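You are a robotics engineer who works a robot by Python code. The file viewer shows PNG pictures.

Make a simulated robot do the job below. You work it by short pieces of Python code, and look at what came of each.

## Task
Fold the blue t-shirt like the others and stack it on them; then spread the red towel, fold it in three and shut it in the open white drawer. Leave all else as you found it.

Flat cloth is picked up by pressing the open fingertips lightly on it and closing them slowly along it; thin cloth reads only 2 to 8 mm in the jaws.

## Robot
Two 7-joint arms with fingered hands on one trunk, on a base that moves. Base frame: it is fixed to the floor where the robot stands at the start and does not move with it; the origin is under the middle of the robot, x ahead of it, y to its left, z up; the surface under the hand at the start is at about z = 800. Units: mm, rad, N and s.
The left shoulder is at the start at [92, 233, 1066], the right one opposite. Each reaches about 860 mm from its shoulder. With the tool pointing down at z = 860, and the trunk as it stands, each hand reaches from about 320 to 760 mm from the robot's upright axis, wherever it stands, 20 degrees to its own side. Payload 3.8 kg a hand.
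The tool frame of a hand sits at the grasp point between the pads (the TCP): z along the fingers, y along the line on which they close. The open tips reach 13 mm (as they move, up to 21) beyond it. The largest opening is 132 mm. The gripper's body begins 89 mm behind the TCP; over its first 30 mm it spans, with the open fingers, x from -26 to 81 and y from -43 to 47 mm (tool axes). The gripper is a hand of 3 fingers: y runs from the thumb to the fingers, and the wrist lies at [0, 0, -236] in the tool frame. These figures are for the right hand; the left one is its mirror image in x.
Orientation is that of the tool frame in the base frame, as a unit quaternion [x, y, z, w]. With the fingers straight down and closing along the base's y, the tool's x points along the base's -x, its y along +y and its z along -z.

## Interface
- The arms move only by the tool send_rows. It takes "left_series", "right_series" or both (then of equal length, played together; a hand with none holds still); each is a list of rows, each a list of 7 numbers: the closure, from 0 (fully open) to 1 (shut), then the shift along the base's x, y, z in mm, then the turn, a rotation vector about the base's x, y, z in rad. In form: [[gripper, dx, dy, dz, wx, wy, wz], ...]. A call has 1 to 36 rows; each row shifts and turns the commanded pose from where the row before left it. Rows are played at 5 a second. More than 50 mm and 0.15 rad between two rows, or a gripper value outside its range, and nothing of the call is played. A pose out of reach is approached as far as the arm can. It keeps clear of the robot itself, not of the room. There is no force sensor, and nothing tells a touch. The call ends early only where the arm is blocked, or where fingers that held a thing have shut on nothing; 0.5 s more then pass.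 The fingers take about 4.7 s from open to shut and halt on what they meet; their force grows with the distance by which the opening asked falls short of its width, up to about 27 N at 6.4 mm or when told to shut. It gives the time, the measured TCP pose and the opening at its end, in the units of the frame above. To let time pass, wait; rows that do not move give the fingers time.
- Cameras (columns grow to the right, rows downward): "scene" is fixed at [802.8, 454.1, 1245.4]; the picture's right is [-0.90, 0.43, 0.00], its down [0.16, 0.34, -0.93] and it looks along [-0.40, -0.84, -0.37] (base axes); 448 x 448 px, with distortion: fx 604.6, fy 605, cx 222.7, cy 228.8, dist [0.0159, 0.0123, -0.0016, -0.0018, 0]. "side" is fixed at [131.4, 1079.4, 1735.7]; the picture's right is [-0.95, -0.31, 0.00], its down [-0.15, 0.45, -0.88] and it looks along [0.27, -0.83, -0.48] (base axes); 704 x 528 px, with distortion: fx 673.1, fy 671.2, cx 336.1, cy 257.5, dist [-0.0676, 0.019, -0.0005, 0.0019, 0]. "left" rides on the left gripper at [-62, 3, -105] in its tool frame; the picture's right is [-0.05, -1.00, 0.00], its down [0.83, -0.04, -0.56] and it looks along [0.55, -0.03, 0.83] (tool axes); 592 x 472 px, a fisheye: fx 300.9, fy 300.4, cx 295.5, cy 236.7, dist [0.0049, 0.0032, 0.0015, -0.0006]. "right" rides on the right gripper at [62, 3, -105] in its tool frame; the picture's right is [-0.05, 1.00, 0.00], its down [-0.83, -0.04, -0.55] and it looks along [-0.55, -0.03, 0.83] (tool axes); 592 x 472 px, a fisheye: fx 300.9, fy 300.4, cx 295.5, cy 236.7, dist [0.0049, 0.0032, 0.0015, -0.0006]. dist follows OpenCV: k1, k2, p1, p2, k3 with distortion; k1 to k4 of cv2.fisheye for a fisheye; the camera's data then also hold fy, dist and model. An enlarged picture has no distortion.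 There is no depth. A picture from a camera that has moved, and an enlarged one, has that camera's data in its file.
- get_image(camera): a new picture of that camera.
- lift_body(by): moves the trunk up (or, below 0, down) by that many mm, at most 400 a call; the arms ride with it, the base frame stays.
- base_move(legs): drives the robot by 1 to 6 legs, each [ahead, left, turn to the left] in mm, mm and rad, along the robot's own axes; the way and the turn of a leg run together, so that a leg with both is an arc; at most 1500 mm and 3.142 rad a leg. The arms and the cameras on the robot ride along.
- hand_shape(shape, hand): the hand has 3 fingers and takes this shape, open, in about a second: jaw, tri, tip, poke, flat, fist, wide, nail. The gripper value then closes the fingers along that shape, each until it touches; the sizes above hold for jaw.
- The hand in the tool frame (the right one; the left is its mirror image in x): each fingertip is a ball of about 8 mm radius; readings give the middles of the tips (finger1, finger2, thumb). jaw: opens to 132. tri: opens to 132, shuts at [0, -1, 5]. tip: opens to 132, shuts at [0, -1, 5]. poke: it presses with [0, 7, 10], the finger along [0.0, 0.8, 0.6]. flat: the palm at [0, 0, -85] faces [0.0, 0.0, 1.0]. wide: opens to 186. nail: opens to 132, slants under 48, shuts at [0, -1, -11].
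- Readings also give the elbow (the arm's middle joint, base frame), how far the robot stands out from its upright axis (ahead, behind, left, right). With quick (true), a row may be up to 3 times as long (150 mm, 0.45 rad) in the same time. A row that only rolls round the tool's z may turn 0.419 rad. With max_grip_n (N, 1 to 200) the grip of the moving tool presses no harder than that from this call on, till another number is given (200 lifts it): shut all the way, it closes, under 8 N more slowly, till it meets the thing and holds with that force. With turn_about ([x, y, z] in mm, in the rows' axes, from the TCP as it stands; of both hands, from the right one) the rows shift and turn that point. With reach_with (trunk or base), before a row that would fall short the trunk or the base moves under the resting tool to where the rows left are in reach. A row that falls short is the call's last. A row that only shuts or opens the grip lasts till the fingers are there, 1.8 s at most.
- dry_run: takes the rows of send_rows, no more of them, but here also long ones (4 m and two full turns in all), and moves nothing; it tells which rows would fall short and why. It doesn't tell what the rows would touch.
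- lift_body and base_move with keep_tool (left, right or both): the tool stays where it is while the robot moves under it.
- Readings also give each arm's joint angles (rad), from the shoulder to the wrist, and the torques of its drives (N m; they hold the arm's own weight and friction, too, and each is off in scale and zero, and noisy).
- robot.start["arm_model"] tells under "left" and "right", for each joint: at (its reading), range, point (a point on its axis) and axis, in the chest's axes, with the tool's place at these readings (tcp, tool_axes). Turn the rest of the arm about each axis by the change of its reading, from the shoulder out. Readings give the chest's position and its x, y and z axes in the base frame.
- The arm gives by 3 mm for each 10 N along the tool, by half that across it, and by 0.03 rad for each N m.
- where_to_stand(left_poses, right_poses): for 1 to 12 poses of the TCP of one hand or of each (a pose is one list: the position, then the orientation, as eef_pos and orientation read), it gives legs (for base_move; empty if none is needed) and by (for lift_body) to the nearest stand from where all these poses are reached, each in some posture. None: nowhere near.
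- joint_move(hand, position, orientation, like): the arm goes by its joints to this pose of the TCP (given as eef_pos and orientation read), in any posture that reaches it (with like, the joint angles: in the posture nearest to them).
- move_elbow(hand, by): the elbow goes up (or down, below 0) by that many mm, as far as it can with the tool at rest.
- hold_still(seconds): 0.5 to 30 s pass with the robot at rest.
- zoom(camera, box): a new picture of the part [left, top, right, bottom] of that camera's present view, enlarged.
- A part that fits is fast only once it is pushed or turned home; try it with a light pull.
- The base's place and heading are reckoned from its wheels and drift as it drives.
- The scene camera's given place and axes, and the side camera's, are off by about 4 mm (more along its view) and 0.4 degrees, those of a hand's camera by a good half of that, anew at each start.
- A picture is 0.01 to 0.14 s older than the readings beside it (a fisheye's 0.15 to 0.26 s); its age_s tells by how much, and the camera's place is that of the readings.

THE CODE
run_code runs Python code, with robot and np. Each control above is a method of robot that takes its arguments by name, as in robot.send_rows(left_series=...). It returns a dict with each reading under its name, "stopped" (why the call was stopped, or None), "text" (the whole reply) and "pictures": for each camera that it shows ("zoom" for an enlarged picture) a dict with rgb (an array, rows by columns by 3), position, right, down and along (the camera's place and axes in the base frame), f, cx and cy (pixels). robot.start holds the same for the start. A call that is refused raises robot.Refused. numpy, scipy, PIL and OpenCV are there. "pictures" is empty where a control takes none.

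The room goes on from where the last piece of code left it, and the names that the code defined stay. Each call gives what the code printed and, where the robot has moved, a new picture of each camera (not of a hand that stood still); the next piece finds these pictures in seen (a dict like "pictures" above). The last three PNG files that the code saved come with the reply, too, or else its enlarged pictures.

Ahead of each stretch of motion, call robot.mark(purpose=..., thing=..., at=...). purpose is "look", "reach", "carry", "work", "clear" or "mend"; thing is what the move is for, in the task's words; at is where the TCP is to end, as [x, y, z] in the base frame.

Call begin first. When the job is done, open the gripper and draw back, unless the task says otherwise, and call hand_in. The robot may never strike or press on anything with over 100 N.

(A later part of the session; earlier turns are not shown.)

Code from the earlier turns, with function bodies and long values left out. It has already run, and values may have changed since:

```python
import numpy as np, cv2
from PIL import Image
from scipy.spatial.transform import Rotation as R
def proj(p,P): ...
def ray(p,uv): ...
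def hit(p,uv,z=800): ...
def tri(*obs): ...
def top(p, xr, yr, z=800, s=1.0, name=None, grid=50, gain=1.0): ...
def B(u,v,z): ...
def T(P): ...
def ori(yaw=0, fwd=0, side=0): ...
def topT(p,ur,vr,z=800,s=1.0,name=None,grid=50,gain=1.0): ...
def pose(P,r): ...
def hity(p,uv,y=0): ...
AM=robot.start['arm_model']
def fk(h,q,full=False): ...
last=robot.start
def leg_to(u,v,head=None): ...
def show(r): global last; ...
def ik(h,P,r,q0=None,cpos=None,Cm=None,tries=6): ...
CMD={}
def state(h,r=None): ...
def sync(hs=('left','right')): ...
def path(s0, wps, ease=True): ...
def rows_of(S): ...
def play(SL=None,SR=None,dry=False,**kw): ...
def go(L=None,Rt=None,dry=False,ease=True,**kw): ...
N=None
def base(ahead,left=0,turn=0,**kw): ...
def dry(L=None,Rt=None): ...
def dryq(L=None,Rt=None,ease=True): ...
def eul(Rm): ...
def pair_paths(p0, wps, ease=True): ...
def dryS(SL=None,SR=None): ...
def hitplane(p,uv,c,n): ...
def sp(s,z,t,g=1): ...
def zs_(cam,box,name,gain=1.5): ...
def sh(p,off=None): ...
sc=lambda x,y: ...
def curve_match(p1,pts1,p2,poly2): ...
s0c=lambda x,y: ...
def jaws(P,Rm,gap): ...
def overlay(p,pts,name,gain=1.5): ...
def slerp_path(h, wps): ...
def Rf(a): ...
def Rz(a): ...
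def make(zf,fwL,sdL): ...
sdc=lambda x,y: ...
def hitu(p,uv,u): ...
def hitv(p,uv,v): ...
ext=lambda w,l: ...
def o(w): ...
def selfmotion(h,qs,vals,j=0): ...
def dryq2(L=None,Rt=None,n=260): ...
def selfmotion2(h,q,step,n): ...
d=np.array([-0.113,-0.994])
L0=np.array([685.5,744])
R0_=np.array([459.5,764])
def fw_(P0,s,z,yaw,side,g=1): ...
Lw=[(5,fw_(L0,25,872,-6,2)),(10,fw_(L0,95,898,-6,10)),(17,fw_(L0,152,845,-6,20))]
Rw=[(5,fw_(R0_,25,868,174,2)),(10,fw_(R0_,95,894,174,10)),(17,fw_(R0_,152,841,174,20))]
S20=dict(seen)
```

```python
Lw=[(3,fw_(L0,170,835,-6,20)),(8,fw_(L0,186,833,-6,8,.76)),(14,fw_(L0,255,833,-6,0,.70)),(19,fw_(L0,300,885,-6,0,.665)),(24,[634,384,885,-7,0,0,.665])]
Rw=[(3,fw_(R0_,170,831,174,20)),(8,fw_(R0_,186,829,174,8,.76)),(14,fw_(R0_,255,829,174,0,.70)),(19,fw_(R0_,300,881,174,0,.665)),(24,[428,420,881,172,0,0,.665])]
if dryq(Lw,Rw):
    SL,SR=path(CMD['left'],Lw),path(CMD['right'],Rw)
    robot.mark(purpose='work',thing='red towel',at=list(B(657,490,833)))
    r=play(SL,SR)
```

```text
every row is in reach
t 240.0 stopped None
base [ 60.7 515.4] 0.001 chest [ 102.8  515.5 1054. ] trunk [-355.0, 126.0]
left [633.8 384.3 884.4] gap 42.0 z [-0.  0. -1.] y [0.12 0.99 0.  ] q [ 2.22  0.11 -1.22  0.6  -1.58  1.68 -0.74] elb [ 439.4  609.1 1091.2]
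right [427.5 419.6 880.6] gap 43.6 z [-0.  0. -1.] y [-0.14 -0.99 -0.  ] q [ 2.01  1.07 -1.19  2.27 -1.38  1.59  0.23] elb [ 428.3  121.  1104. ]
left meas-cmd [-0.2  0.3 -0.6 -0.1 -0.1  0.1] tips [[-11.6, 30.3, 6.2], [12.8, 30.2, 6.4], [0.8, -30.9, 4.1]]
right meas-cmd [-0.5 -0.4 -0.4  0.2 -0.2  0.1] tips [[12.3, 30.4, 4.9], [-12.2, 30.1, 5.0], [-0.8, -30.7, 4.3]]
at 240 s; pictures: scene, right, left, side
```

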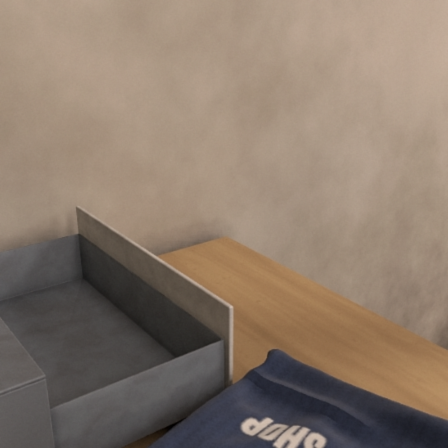

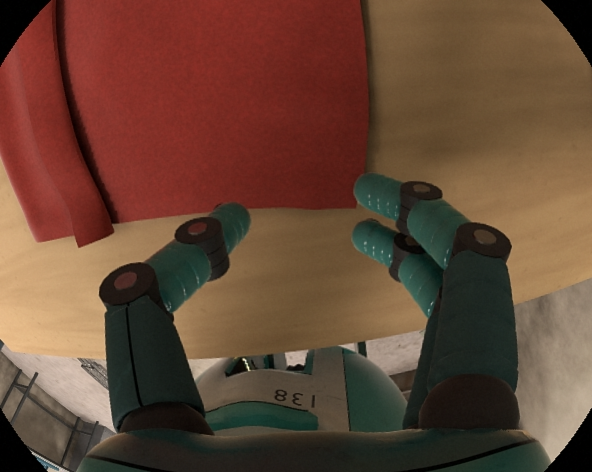

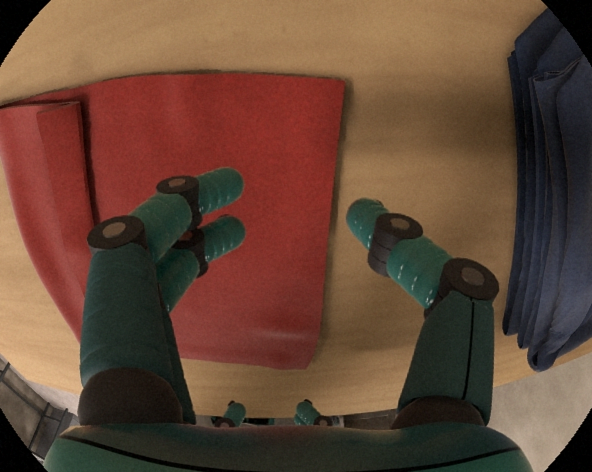

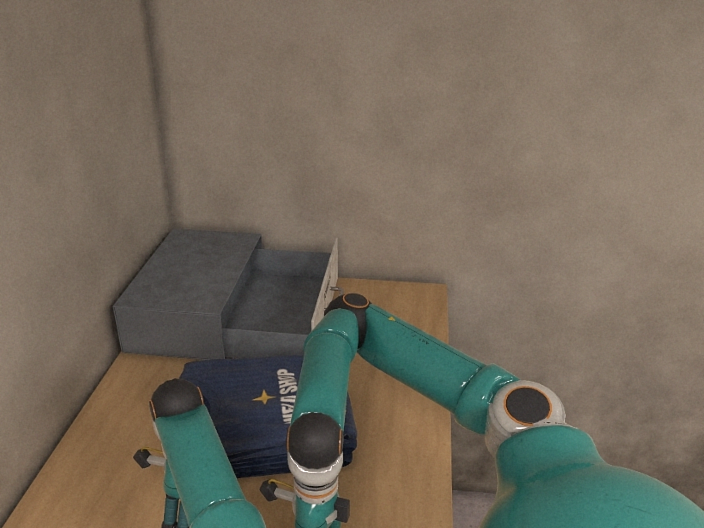

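```python
S21=dict(seen)
topT(S21['left'],(350,800),(300,750),z=812,s=2,name='a.png',gain=1.4)
z=zs_('left',[0,70,130,200],'b.png',1.6)
z_=zs_('right',[10,150,140,280],'c.png',1.4)
```

```text
at 240 s; pictures: a.png, b.png, c.png
```

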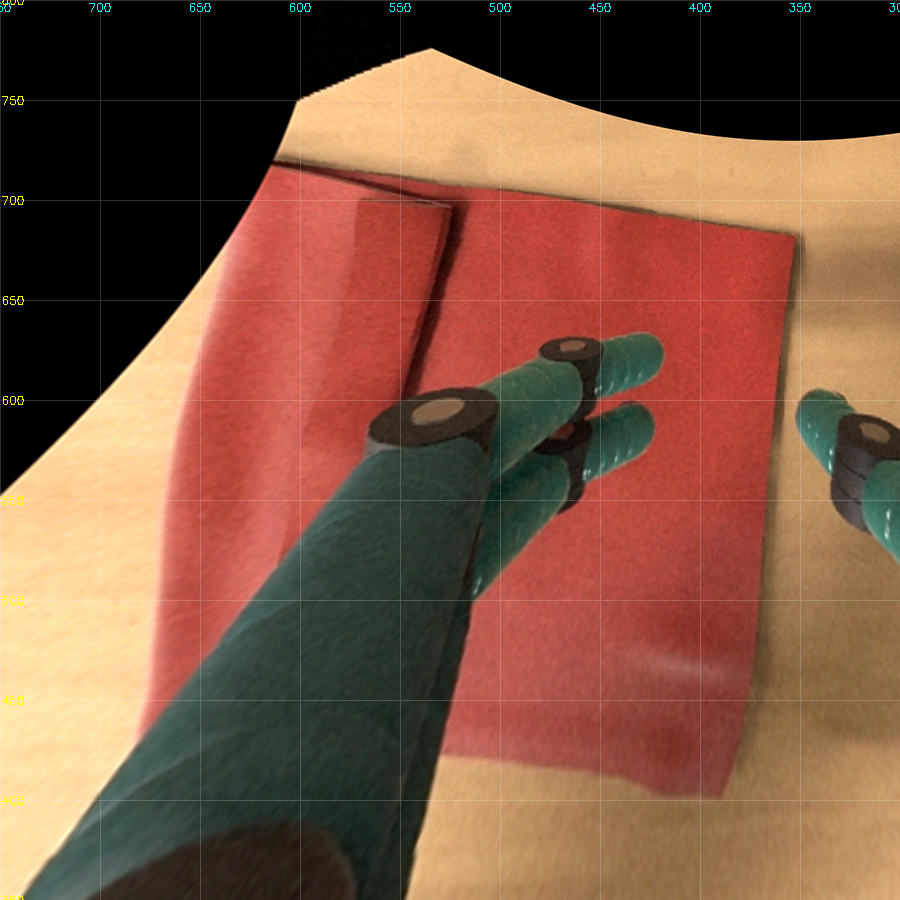

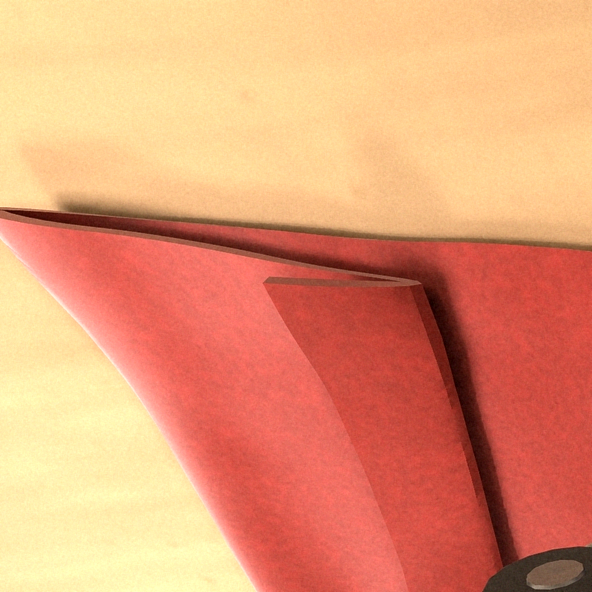

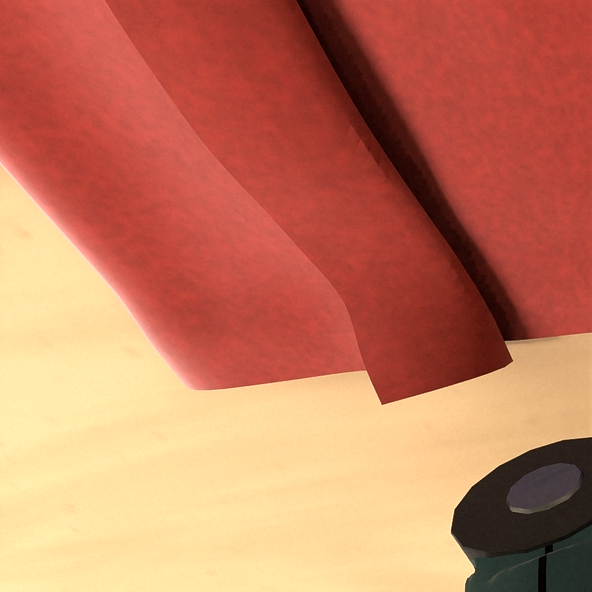

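```python
zw=zs_('left',[0,60,200,400],'a.png',1.5)
for zz in (812,820):
    print(zz,'far: nose',T(hit(z,(0,214),zz)),'crease',T(hit(z,(422,283),zz)),'free',T(hit(z,(265,282),zz)),'free2',T(hit(z,(408,590),zz)),'crease2',T(hit(z,(500,570),zz)))
    print(zz-4,'near: nose',T(hit(z_,(190,388),zz-4)),'crease',T(hit(z_,(513,360),zz-4)),'free',T(hit(z_,(382,404),zz-4)),'free2',T(hit(z_,(345,300),zz-4)),'free3',T(hit(z_,(105,0),zz-4)),'crease3',T(hit(z_,(300,0),zz-4)))
print('right end',T(hit(S21['left'],(345,81),807)),T(hit(S21['right'],(358,208),802)),T(hit(S21['right'],(360,0),802)))
X,e=tri((z,(422,283)),(S21['side'],(0,0))) if False else (None,None)
```

```text
812 far: nose [721.  631.7 812. ] crease [696.6 523.8 812. ] free [700.1 570.2 812. ] free2 [591.  595.9 812. ] crease2 [597.7 552.4 812. ]
808 near: nose [412.8 677.2 808. ] crease [403.6 570.4 808. ] free [396.  621.5 808. ] free2 [431.6 606.9 808. ] free3 [510.  607.1 808. ] crease3 [501.8 563.3 808. ]
820 far: nose [719.9 620.3 820. ] crease [696.6 517.2 820. ] free [699.9 561.6 820. ] free2 [595.7 586.  820. ] crease2 [602.2 544.5 820. ]
816 near: nose [416.2 665.  816. ] crease [407.5 563.1 816. ] free [400.1 611.8 816. ] free2 [434.2 597.9 816. ] free3 [509.1 598.  816. ] crease3 [501.2 556.3 816. ]
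right end [681.4 351.5 807. ] [384.1 383.3 802. ] [519.2 365.5 802. ]
at 240 s; pictures: a.png
```

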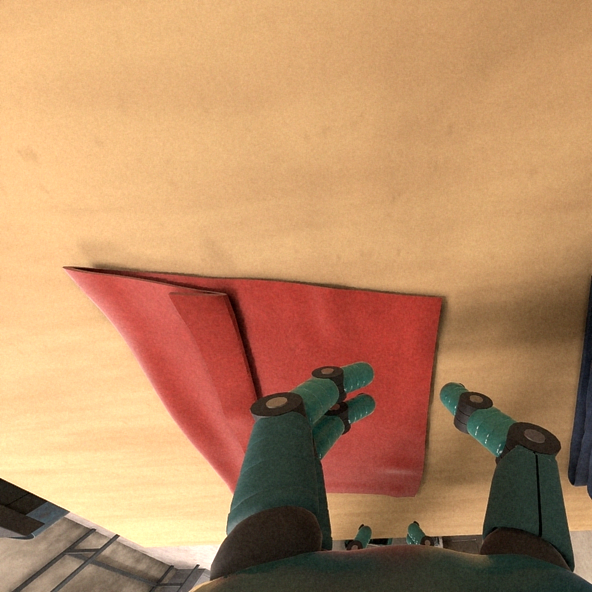

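```python
robot.mark(purpose='mend',thing='red towel',at=list(B(660,549,824)))
Lw=[(8,[652,480,845,-8,0,0,.9]),(11,[655,503,824,-8,0,0,.93]),(17,[660,549,824,-8,0,0,.93]),(21,[661,548,862,-8,0,0,.93])]
Rw=[(8,[444,512,840,174,0,0,.9]),(11,[447,534,819,174,0,0,.93]),(17,[451,570,819,174,0,0,.93]),(21,[452,569,858,174,0,0,.93])]
if dryq(Lw,Rw): r=go(Lw,Rw)
```

```text
every row is in reach
t 244.6 stopped None
base [ 60.7 515.4] 0.001 chest [ 103.1  516.1 1053.6] trunk [-355.0, 126.0]
left [660.6 548.8 861.6] gap 9.6 z [ 0. -0. -1.] y [ 0.14  0.99 -0.  ] q [ 2.03  0.62 -1.22  1.17 -1.58  1.66 -0.72] elb [ 471.2  780.1 1070.9]
right [451.8 569.1 857.8] gap 9.6 z [-0.  0. -1.] y [-0.1 -1.  -0. ] q [ 2.09  0.59 -1.27  1.87 -1.49  1.59  0.27] elb [ 473.2  270.1 1085. ]
left meas-cmd [-0.4  0.8 -0.4  0.1  0.1 -0.1] tips [[-12.4, 12.5, 5.6], [11.9, 12.1, 4.2], [-0.2, -13.9, 4.4]]
right meas-cmd [-0.2  0.1 -0.2  0.3 -0.1  0.1] tips [[12.2, 13.8, 4.6], [-11.4, 12.8, 4.7], [0.1, -14.5, 4.5]]
at 245 s; pictures: scene, right, left, side
```

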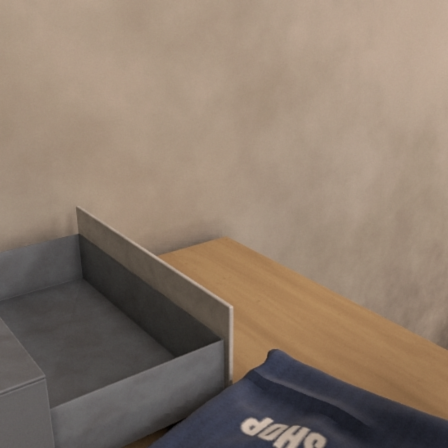

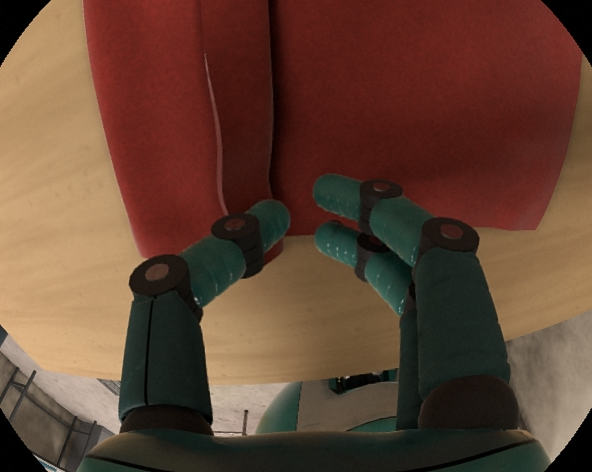

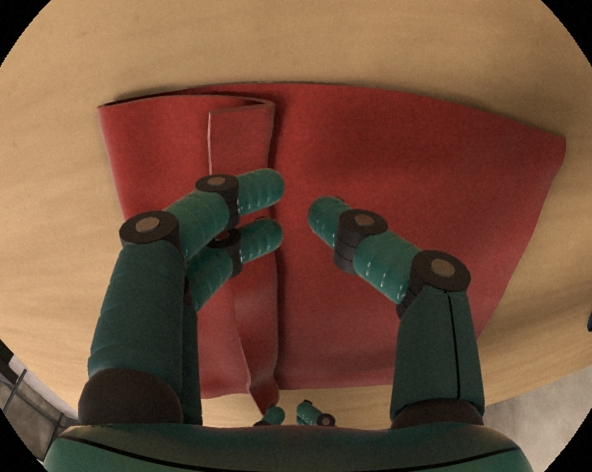

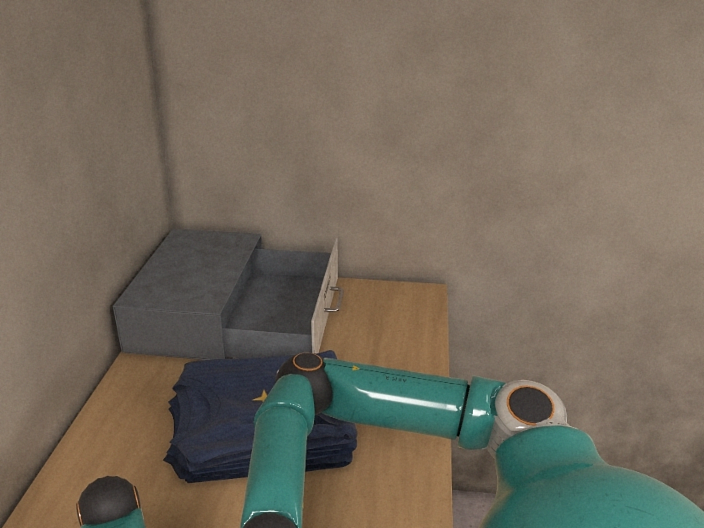

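```python
S22=dict(seen)
topT(S22['left'],(350,800),(330,750),z=815,s=2,name='a.png',gain=1.4)
topT(S22['right'],(350,600),(400,750),z=811,s=2.5,name='b.png',gain=1.4)
z=zs_('left',[150,60,400,310],'c.png',1.6)
```

```text
at 245 s; pictures: a.png, b.png, c.png
```

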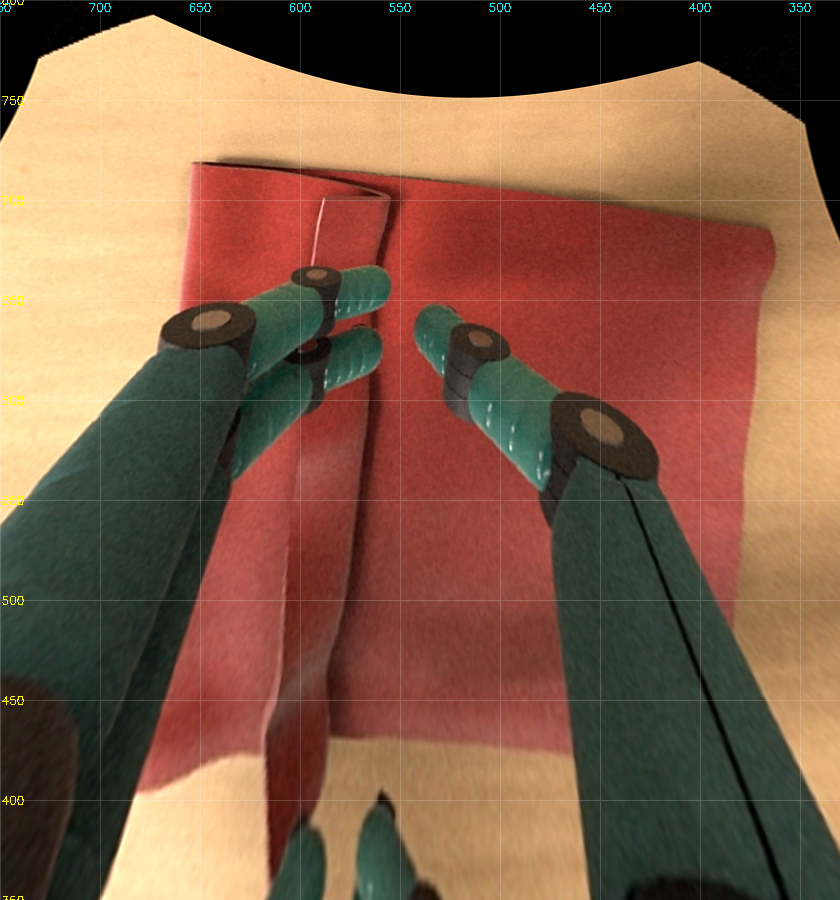

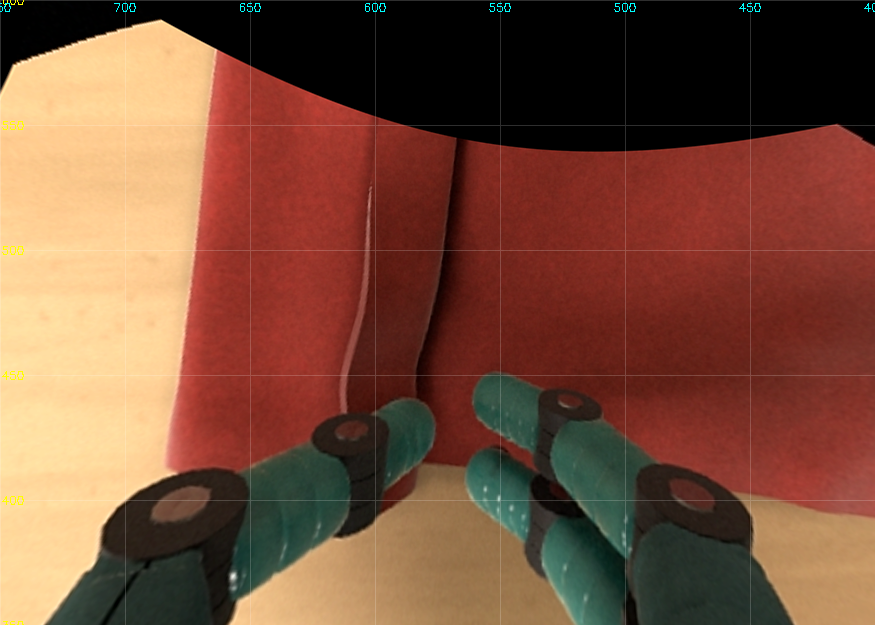

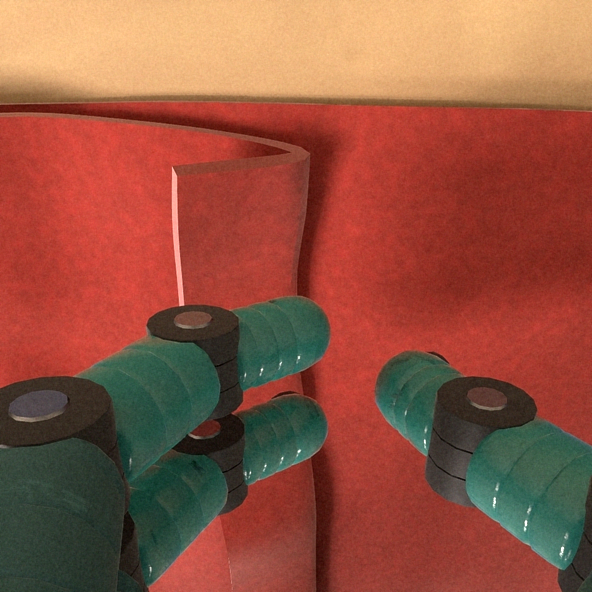

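```python
robot.mark(purpose='mend',thing='red towel',at=list(B(653,495,838)))
Lw=[(7,[661,572,860,-7,0,0,.58]),(11,[661,571,834,-7,0,0,.58]),(17,[657,535,835,-7,0,0,.58]),(23,[653,495,840,-7,0,0,.58]),(27,[648,465,880,-7,0,0,.62])]
Rw=[(7,[452,594,856,174,0,0,.58]),(11,[452,593,829,174,0,0,.58]),(17,[448,557,830,174,0,0,.58]),(23,[444,517,835,174,0,0,.58]),(27,[440,490,876,174,0,0,.62])]
if dryq(Lw,Rw): r=go(Lw,Rw)
```

```text
every row is in reach
t 250.8 stopped None
base [ 60.7 515.4] 0.001 chest [ 103.1  516.1 1053.3] trunk [-355.0, 126.0]
left [647.  465.4 880.2] gap 50.4 z [ 0. -0. -1.] y [ 0.12  0.99 -0.  ] q [ 2.12  0.4  -1.22  0.98 -1.58  1.68 -0.66] elb [ 469.4  704.1 1082.8]
right [439.5 489.6 876.3] gap 50.4 z [-0.  0. -1.] y [-0.1 -1.  -0. ] q [ 2.06  0.84 -1.23  2.1  -1.42  1.6   0.26] elb [ 459.4  191.4 1099.1]
left meas-cmd [-1.   0.4  0.2  0.2  0.1 -0.1] tips [[-12.3, 32.6, 5.2], [12.5, 33.1, 5.8], [-0.4, -33.5, 3.8]]
right meas-cmd [-0.5 -0.4  0.3  0.3 -0.1  0.1] tips [[12.1, 32.8, 5.4], [-11.9, 33.4, 5.1], [-0.4, -34.6, 3.2]]
at 251 s; pictures: scene, right, left, side
```

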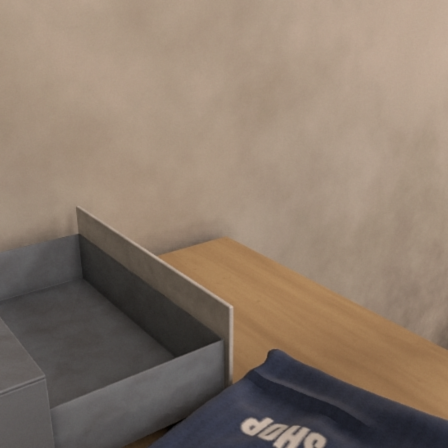

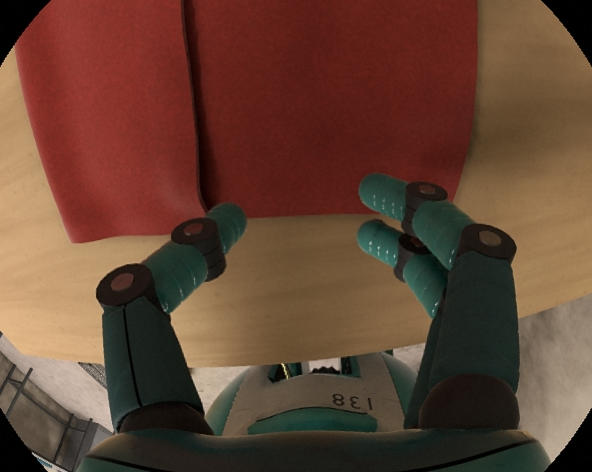

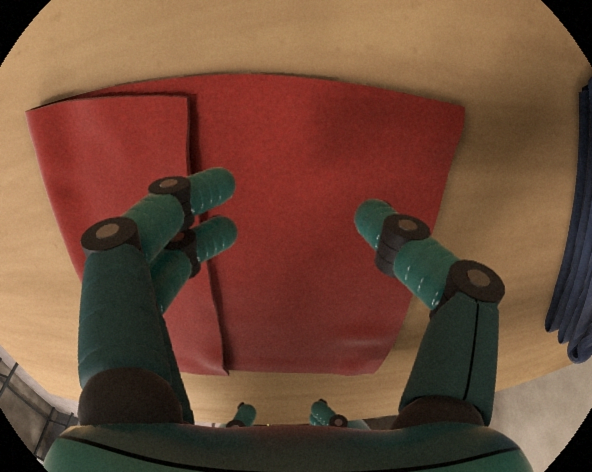

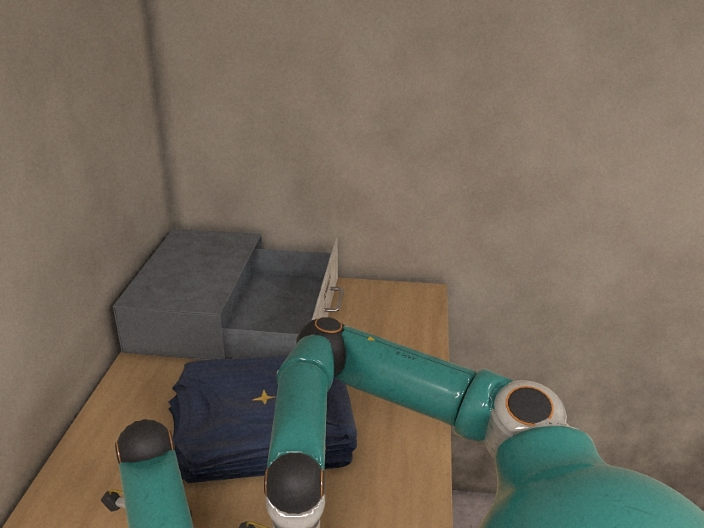

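```python
P={c:robot.get_image(camera=c)['pictures'][c] for c in ('left','right','side','scene')}
topT(P['left'],(330,800),(280,760),z=808,s=1.8,name='a.png',gain=1.4)
topT(P['right'],(330,800),(280,760),z=804,s=1.8,name='b.png',gain=1.4)
topT(sh(P['side']),(330,800),(280,760),z=808,s=1.8,name='c.png',gain=1.4)
```

```text
at 251 s; pictures: a.png, b.png, c.png
```

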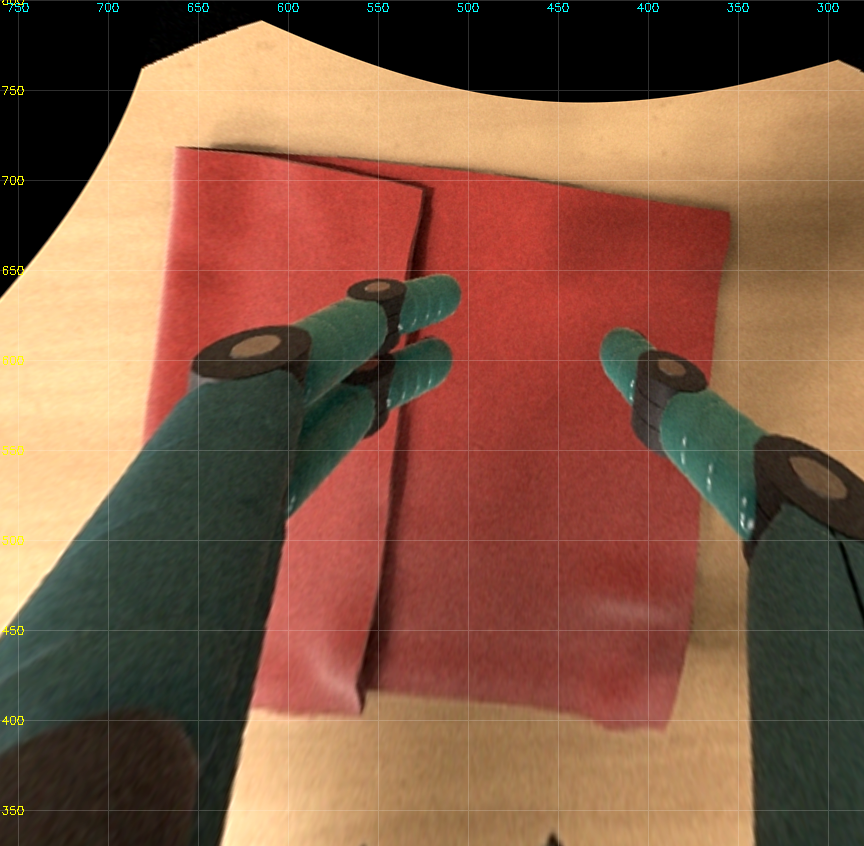

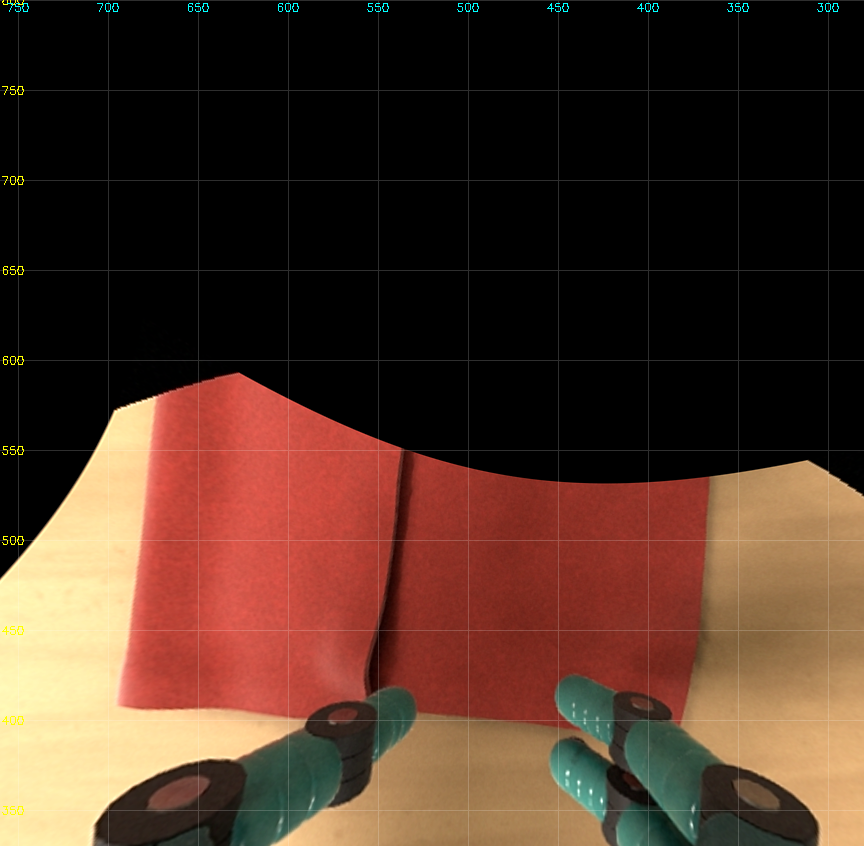

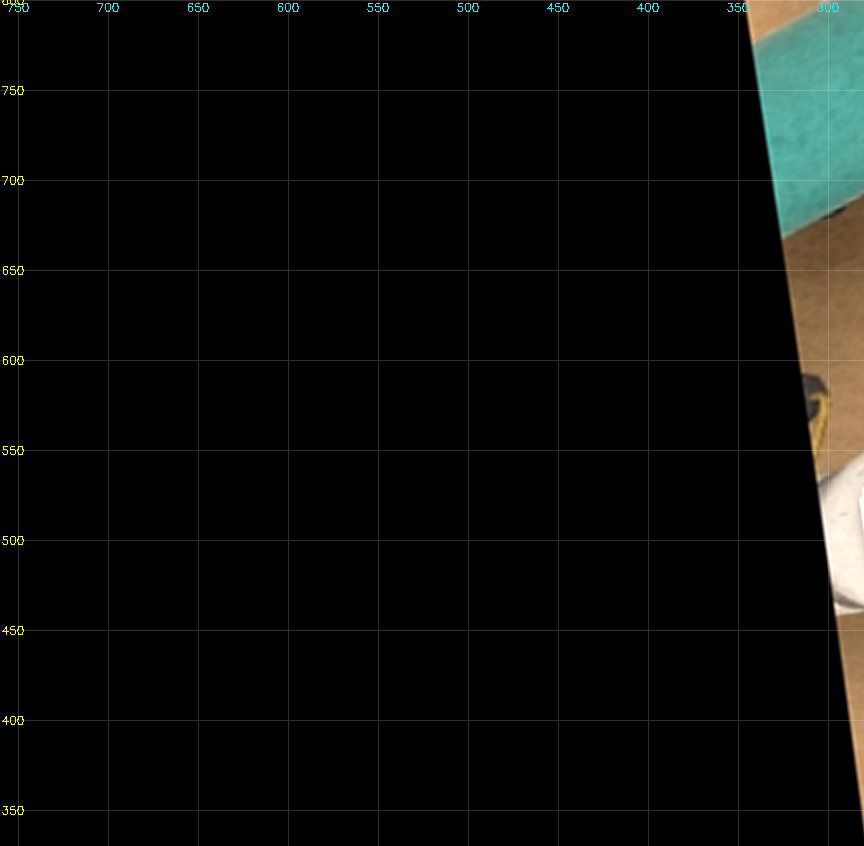

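```python
def sv(p,name,gain=1.3,s=1.5):
    im=Image.fromarray(np.clip(p['rgb']*float(gain),0,255).astype(np.uint8)); im=im.resize((int(im.width*s),int(im.height*s)),Image.BICUBIC); im.save(name)
sv(P['side'],'a.png'); sv(P['left'],'b.png'); sv(P['right'],'c.png')
```

```text
at 251 s; pictures: a.png, b.png, c.png
```

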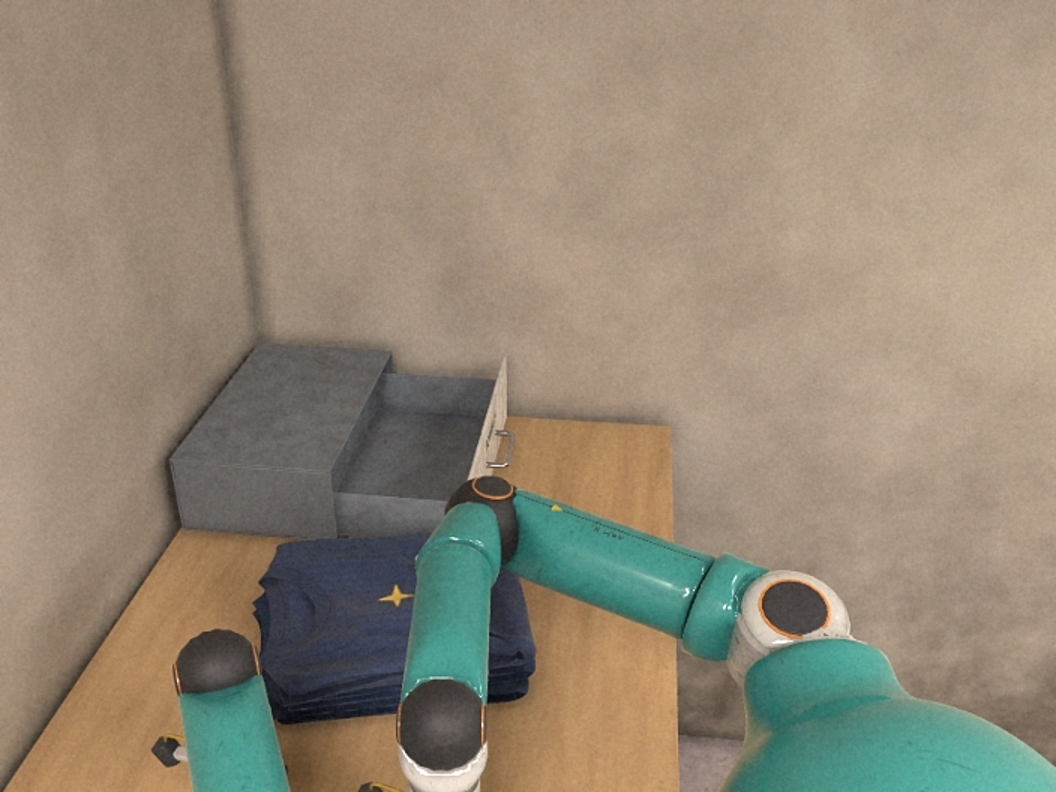

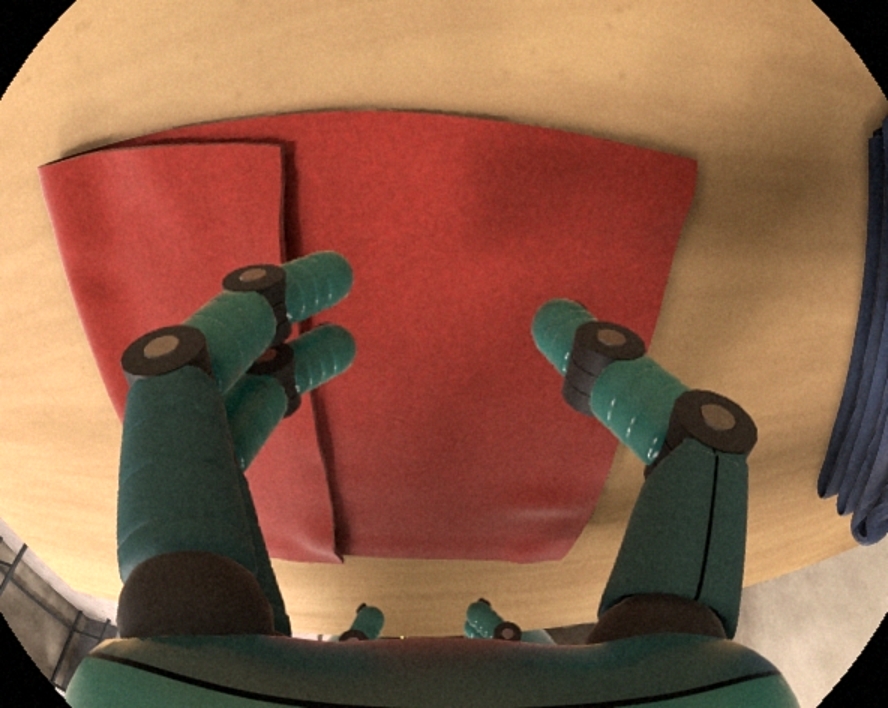

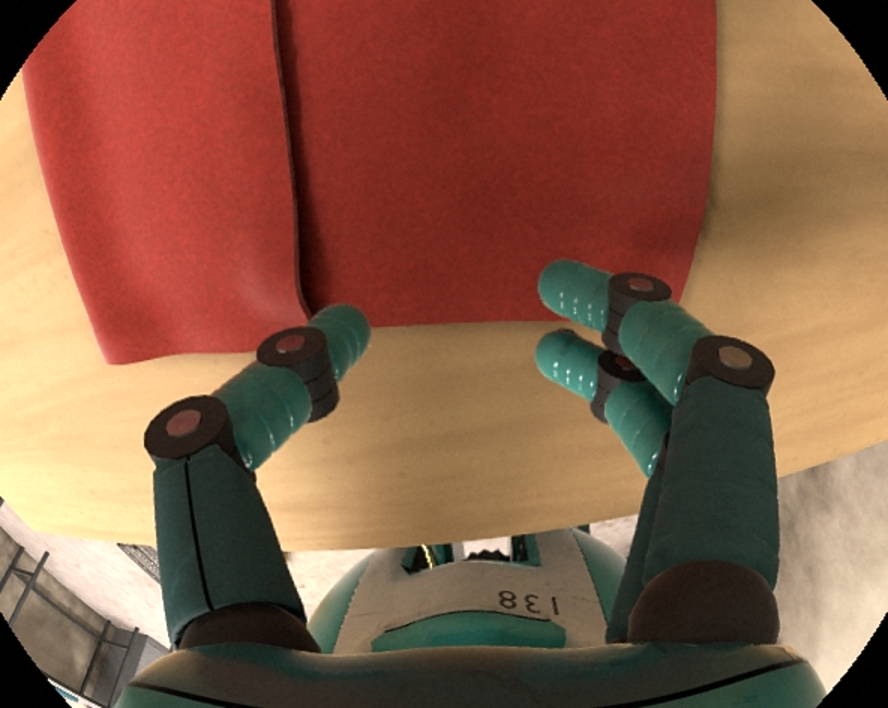

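```python
robot.mark(purpose='reach',thing='red towel (right end)',at=B(640,380,816).tolist())
r=go([(7,[640,380,842,-6.5,0,5,.71])],[(7,[434,394,837,172,0,5,.71])])
```

```text
t 253.0 stopped None
base [ 60.7 515.4] 0.001 chest [ 102.8  515.8 1053.3] trunk [-355.0, 126.0]
left [638.9 385.1 843.8] gap 39.6 z [ 0.    0.08 -1.  ] y [0.11 0.99 0.08] q [ 2.24 -0.14 -1.21  0.11 -1.69  1.65 -0.96] elb [ 396.3  539.7 1073.1]
right [433.3 393.1 836.8] gap 36.4 z [-0.    0.08 -1.  ] y [-0.14 -0.99 -0.08] q [ 1.86  1.21 -1.21  2.34 -1.5   1.46  0.13] elb [ 400.8   76.  1080. ]
left meas-cmd [-1.1  5.1  1.8  0.   0.1 -0.2] tips [[-12.1, 27.0, 4.7], [12.1, 27.0, 5.0], [-0.4, -28.6, 3.6]]
right meas-cmd [-0.7 -0.9 -0.2  0.1 -0.  -0.2] tips [[11.8, 27.2, 6.2], [-12.6, 26.7, 4.8], [-0.1, -28.4, 4.4]]
at 253 s; pictures: scene, right, left, side
```

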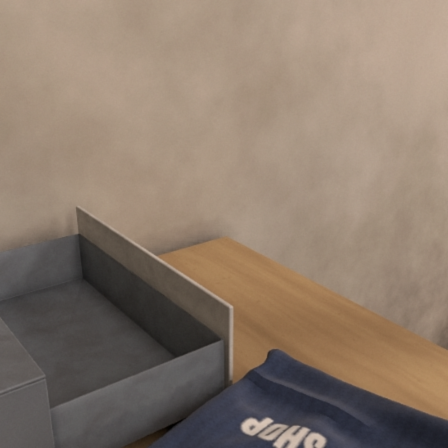

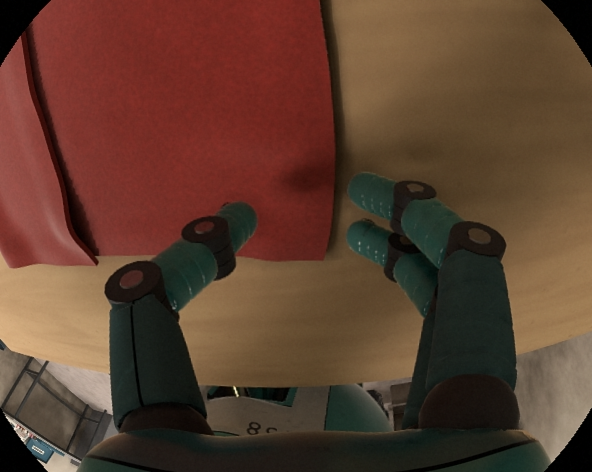

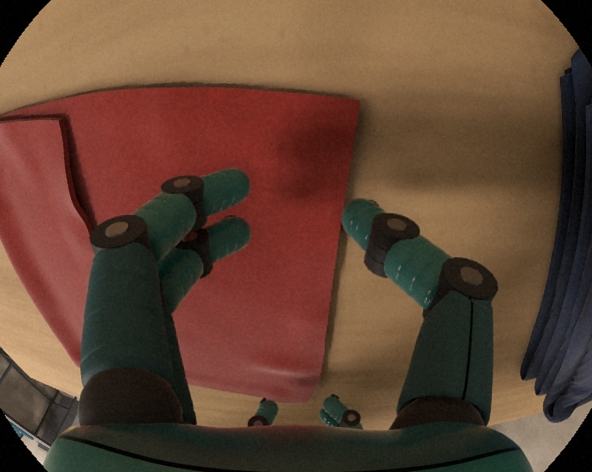

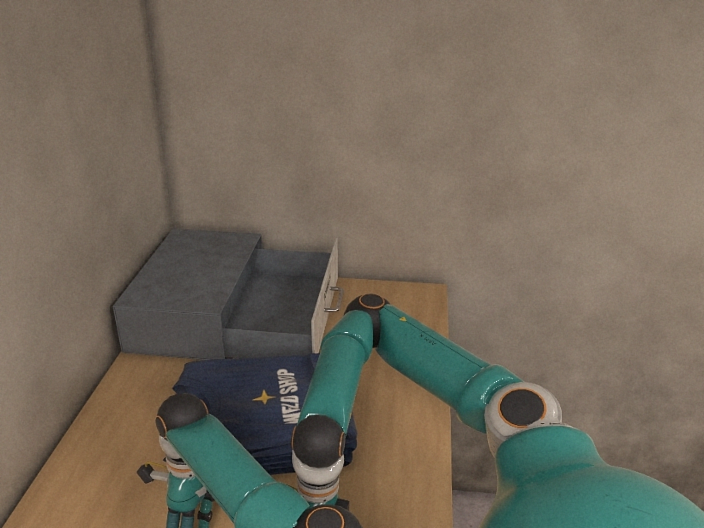

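```python
def marktips(name,h,ur,vr,s,r=None):
    from PIL import ImageDraw
    r=last if r is None else r
    im=Image.open(name).convert('RGB');dr=ImageDraw.Draw(im)
    tp=r[h+'_fingertips']
    pts=tp.values() if isinstance(tp,dict) else tp
    for p in pts:
        p=np.array(p,float)
        if np.abs(p).max()<200:
            p=np.array(r[h+'_eef_pos'])+R.from_quat(r[h+'_orientation']).apply(p)
        t=T(p);x=(vr[1]-t[1])*s;y=(ur[1]-t[0])*s
        dr.ellipse([x-8*s,y-8*s,x+8*s,y+8*s],outline=(255,255,255)); print(h,t)
    im.save(name)
topT(seen['left'],(540,740),(290,490),z=807,s=4,name='a.png',gain=1.4,grid=20); marktips('a.png','left',(540,740),(290,490),4)
topT(seen['right'],(340,540),(290,490),z=803,s=4,name='b.png',gain=1.4,grid=20); marktips('b.png','right',(340,540),(290,490),4)
```

```text
left [654.  410.8 841.3]
left [629.9 413.6 841.2]
left [636.1 357.  837.8]
right [441.3 365.2 828.2]
right [417.2 368.9 830. ]
right [437.1 421.5 834.8]
at 253 s; pictures: a.png, b.png
```

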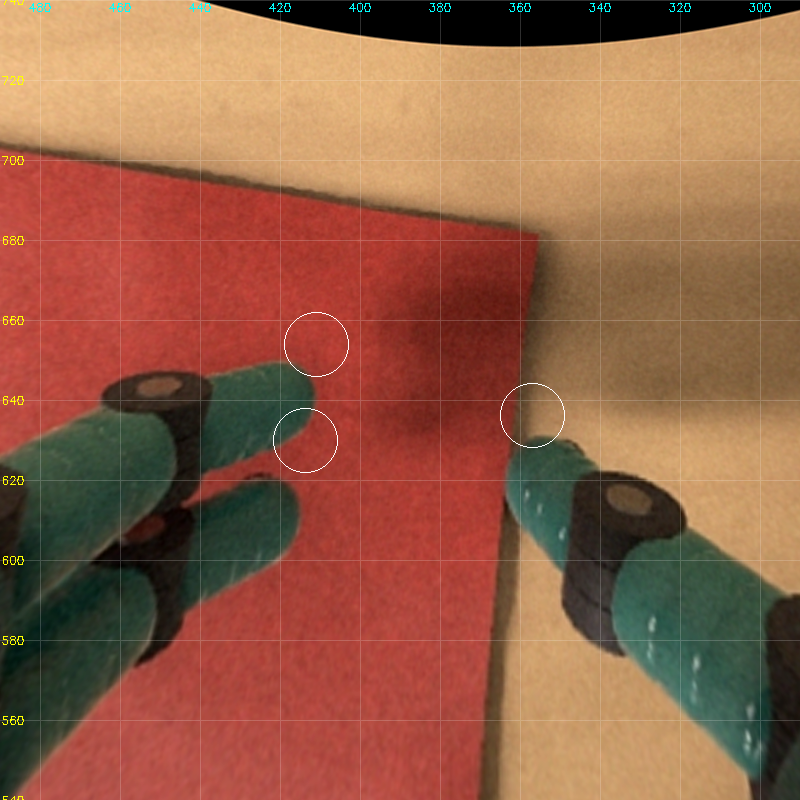

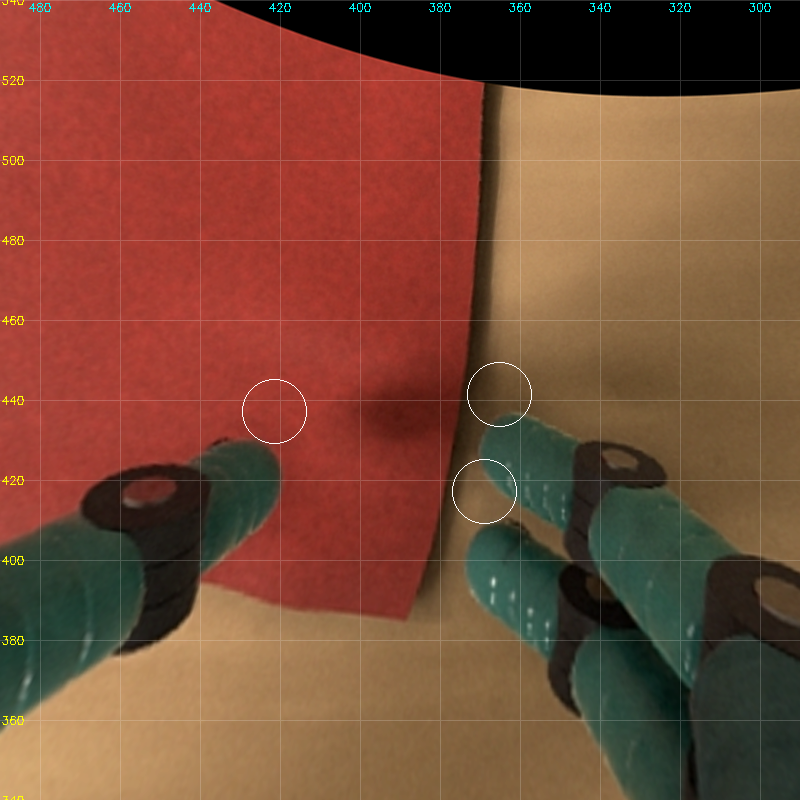

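```python
print(np.round(AM['left']['range'],2)); print(last['text'][:1500])
dryq([(4,[640,380,816,-6.5,0,5,.71])],[(4,[434,394,810.7,172,0,5,.71])])
```

```text
[[-1.15  2.97]
 [-0.4   2.57]
 [-2.57  2.57]
 [ 0.03  2.51]
 [-2.86  2.86]
 [-2.01  2.01]
 [-3.    3.  ]]
t: 253.0
left_eef_pos: [557.9, 495.2, 843.8]
left_orientation: [-0.035, 0.998, 0.042, -0.005]
left_finger_gap: 39.6
left_shape: jaw
left_fingertips: [[-12.1, 27.0, 4.7], [12.1, 27.0, 5.0], [-0.4, -28.6, 3.6]]
left_joint angles: [2.244, -0.145, -1.211, 0.108, -1.689, 1.653, -0.965]
left_joint torques: [22.39, 6.04, 1.43, 0.24, -0.07, -0.03, -0.05]
left_elbow: [291.2, 603.0, 1073.1]
left hand out of reach, approached as far as the arm can: row 7 (row 7: the arm is stretched; short by 5.0 mm and 0.0 rad)
right_eef_pos: [354.3, 465.6, 836.8]
right_orientation: [0.999, 0.023, -0.007, -0.041]
right_finger_gap: 36.4
right_shape: jaw
right_fingertips: [[11.8, 27.2, 6.2], [-12.6, 26.7, 4.8], [-0.1, -28.4, 4.4]]
right_joint angles: [1.862, 1.21, -1.208, 2.335, -1.503, 1.457, 0.126]
right_joint torques: [12.12, 3.45, 5.36, -0.98, -0.13, -0.24, 0.03]
right_elbow: [380.2, 147.9, 1080.0]
left joints allow a turn about the tool's z of: [2.094, -4.014]
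right joints allow a turn about the tool's z of: [2.793, -3.142]
trunk travel left (down, up): [-355.0, 126.0]
robot x, y, heading: [-34.4, 517.8, 0.184]
stands out: [670.0, 280.0, 320.0, 500.0]
chest position: [7.0, 525.9, 1053.3]
chest axes: [[0.862, 0.1632, -0.48], [-0.1858, 0.9826, 0.0003], [0.4717, 0.089, 0.8773]]
every row is in reach
at 253 s; pictures: scene, side
```

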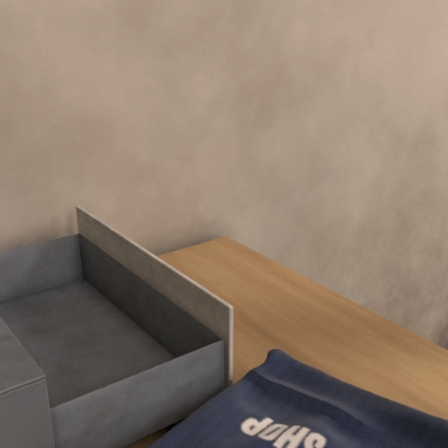

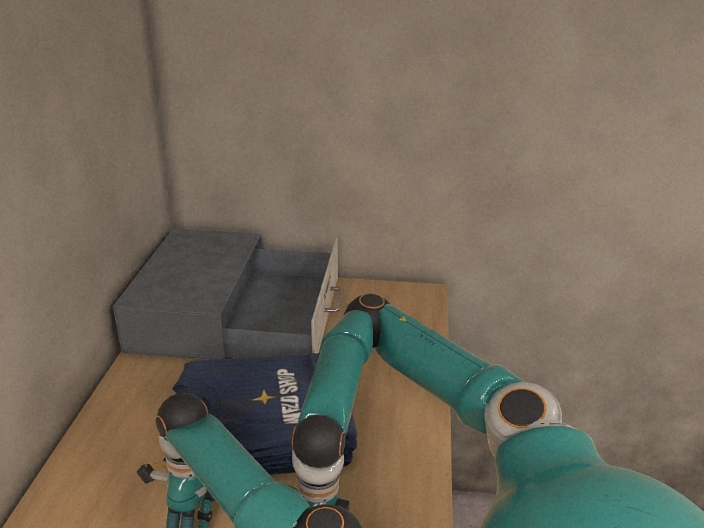

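```python
sync()
Lw=[(4,[634,381,816,-6.5,2.5,5,.71])]; Rw=[(4,[434,395,810.7,171,0,5,.71])]
if dryq(Lw,Rw):
    r=go(Lw,Rw)
    print([l for l in r['text'].split('\n') if 'reach' in l])
```

```text
every row is in reach
t 254.2 stopped None
base [ 60.7 515.4] 0.001 chest [ 101.8  515.9 1053.6] trunk [-355.0, 126.0]
left [634.  380.  819.7] gap 39.6 z [ 0.04  0.08 -1.  ] y [0.11 0.99 0.08] q [ 2.17  0.03 -1.35  0.53 -1.61  1.58 -0.72] elb [ 430.7  588.2 1061. ]
right [434.6 394.9 815.3] gap 37.2 z [ 0.    0.08 -1.  ] y [-0.15 -0.98 -0.08] q [ 1.82  1.19 -1.24  2.33 -1.57  1.43  0.14] elb [ 402.9   77.7 1067.1]
left meas-cmd [-0.  -1.   3.7  0.3 -0.1 -0.6] tips [[-12.1, 27.0, 4.7], [12.1, 27.0, 5.0], [-0.1, -27.0, 2.9]]
right meas-cmd [ 0.6 -0.1  4.6  0.2  0.1 -0.1] tips [[11.8, 26.7, 5.5], [-12.6, 26.7, 4.8], [-0.1, -28.4, 4.4]]
[]
at 254 s; pictures: scene, right, left, side
```

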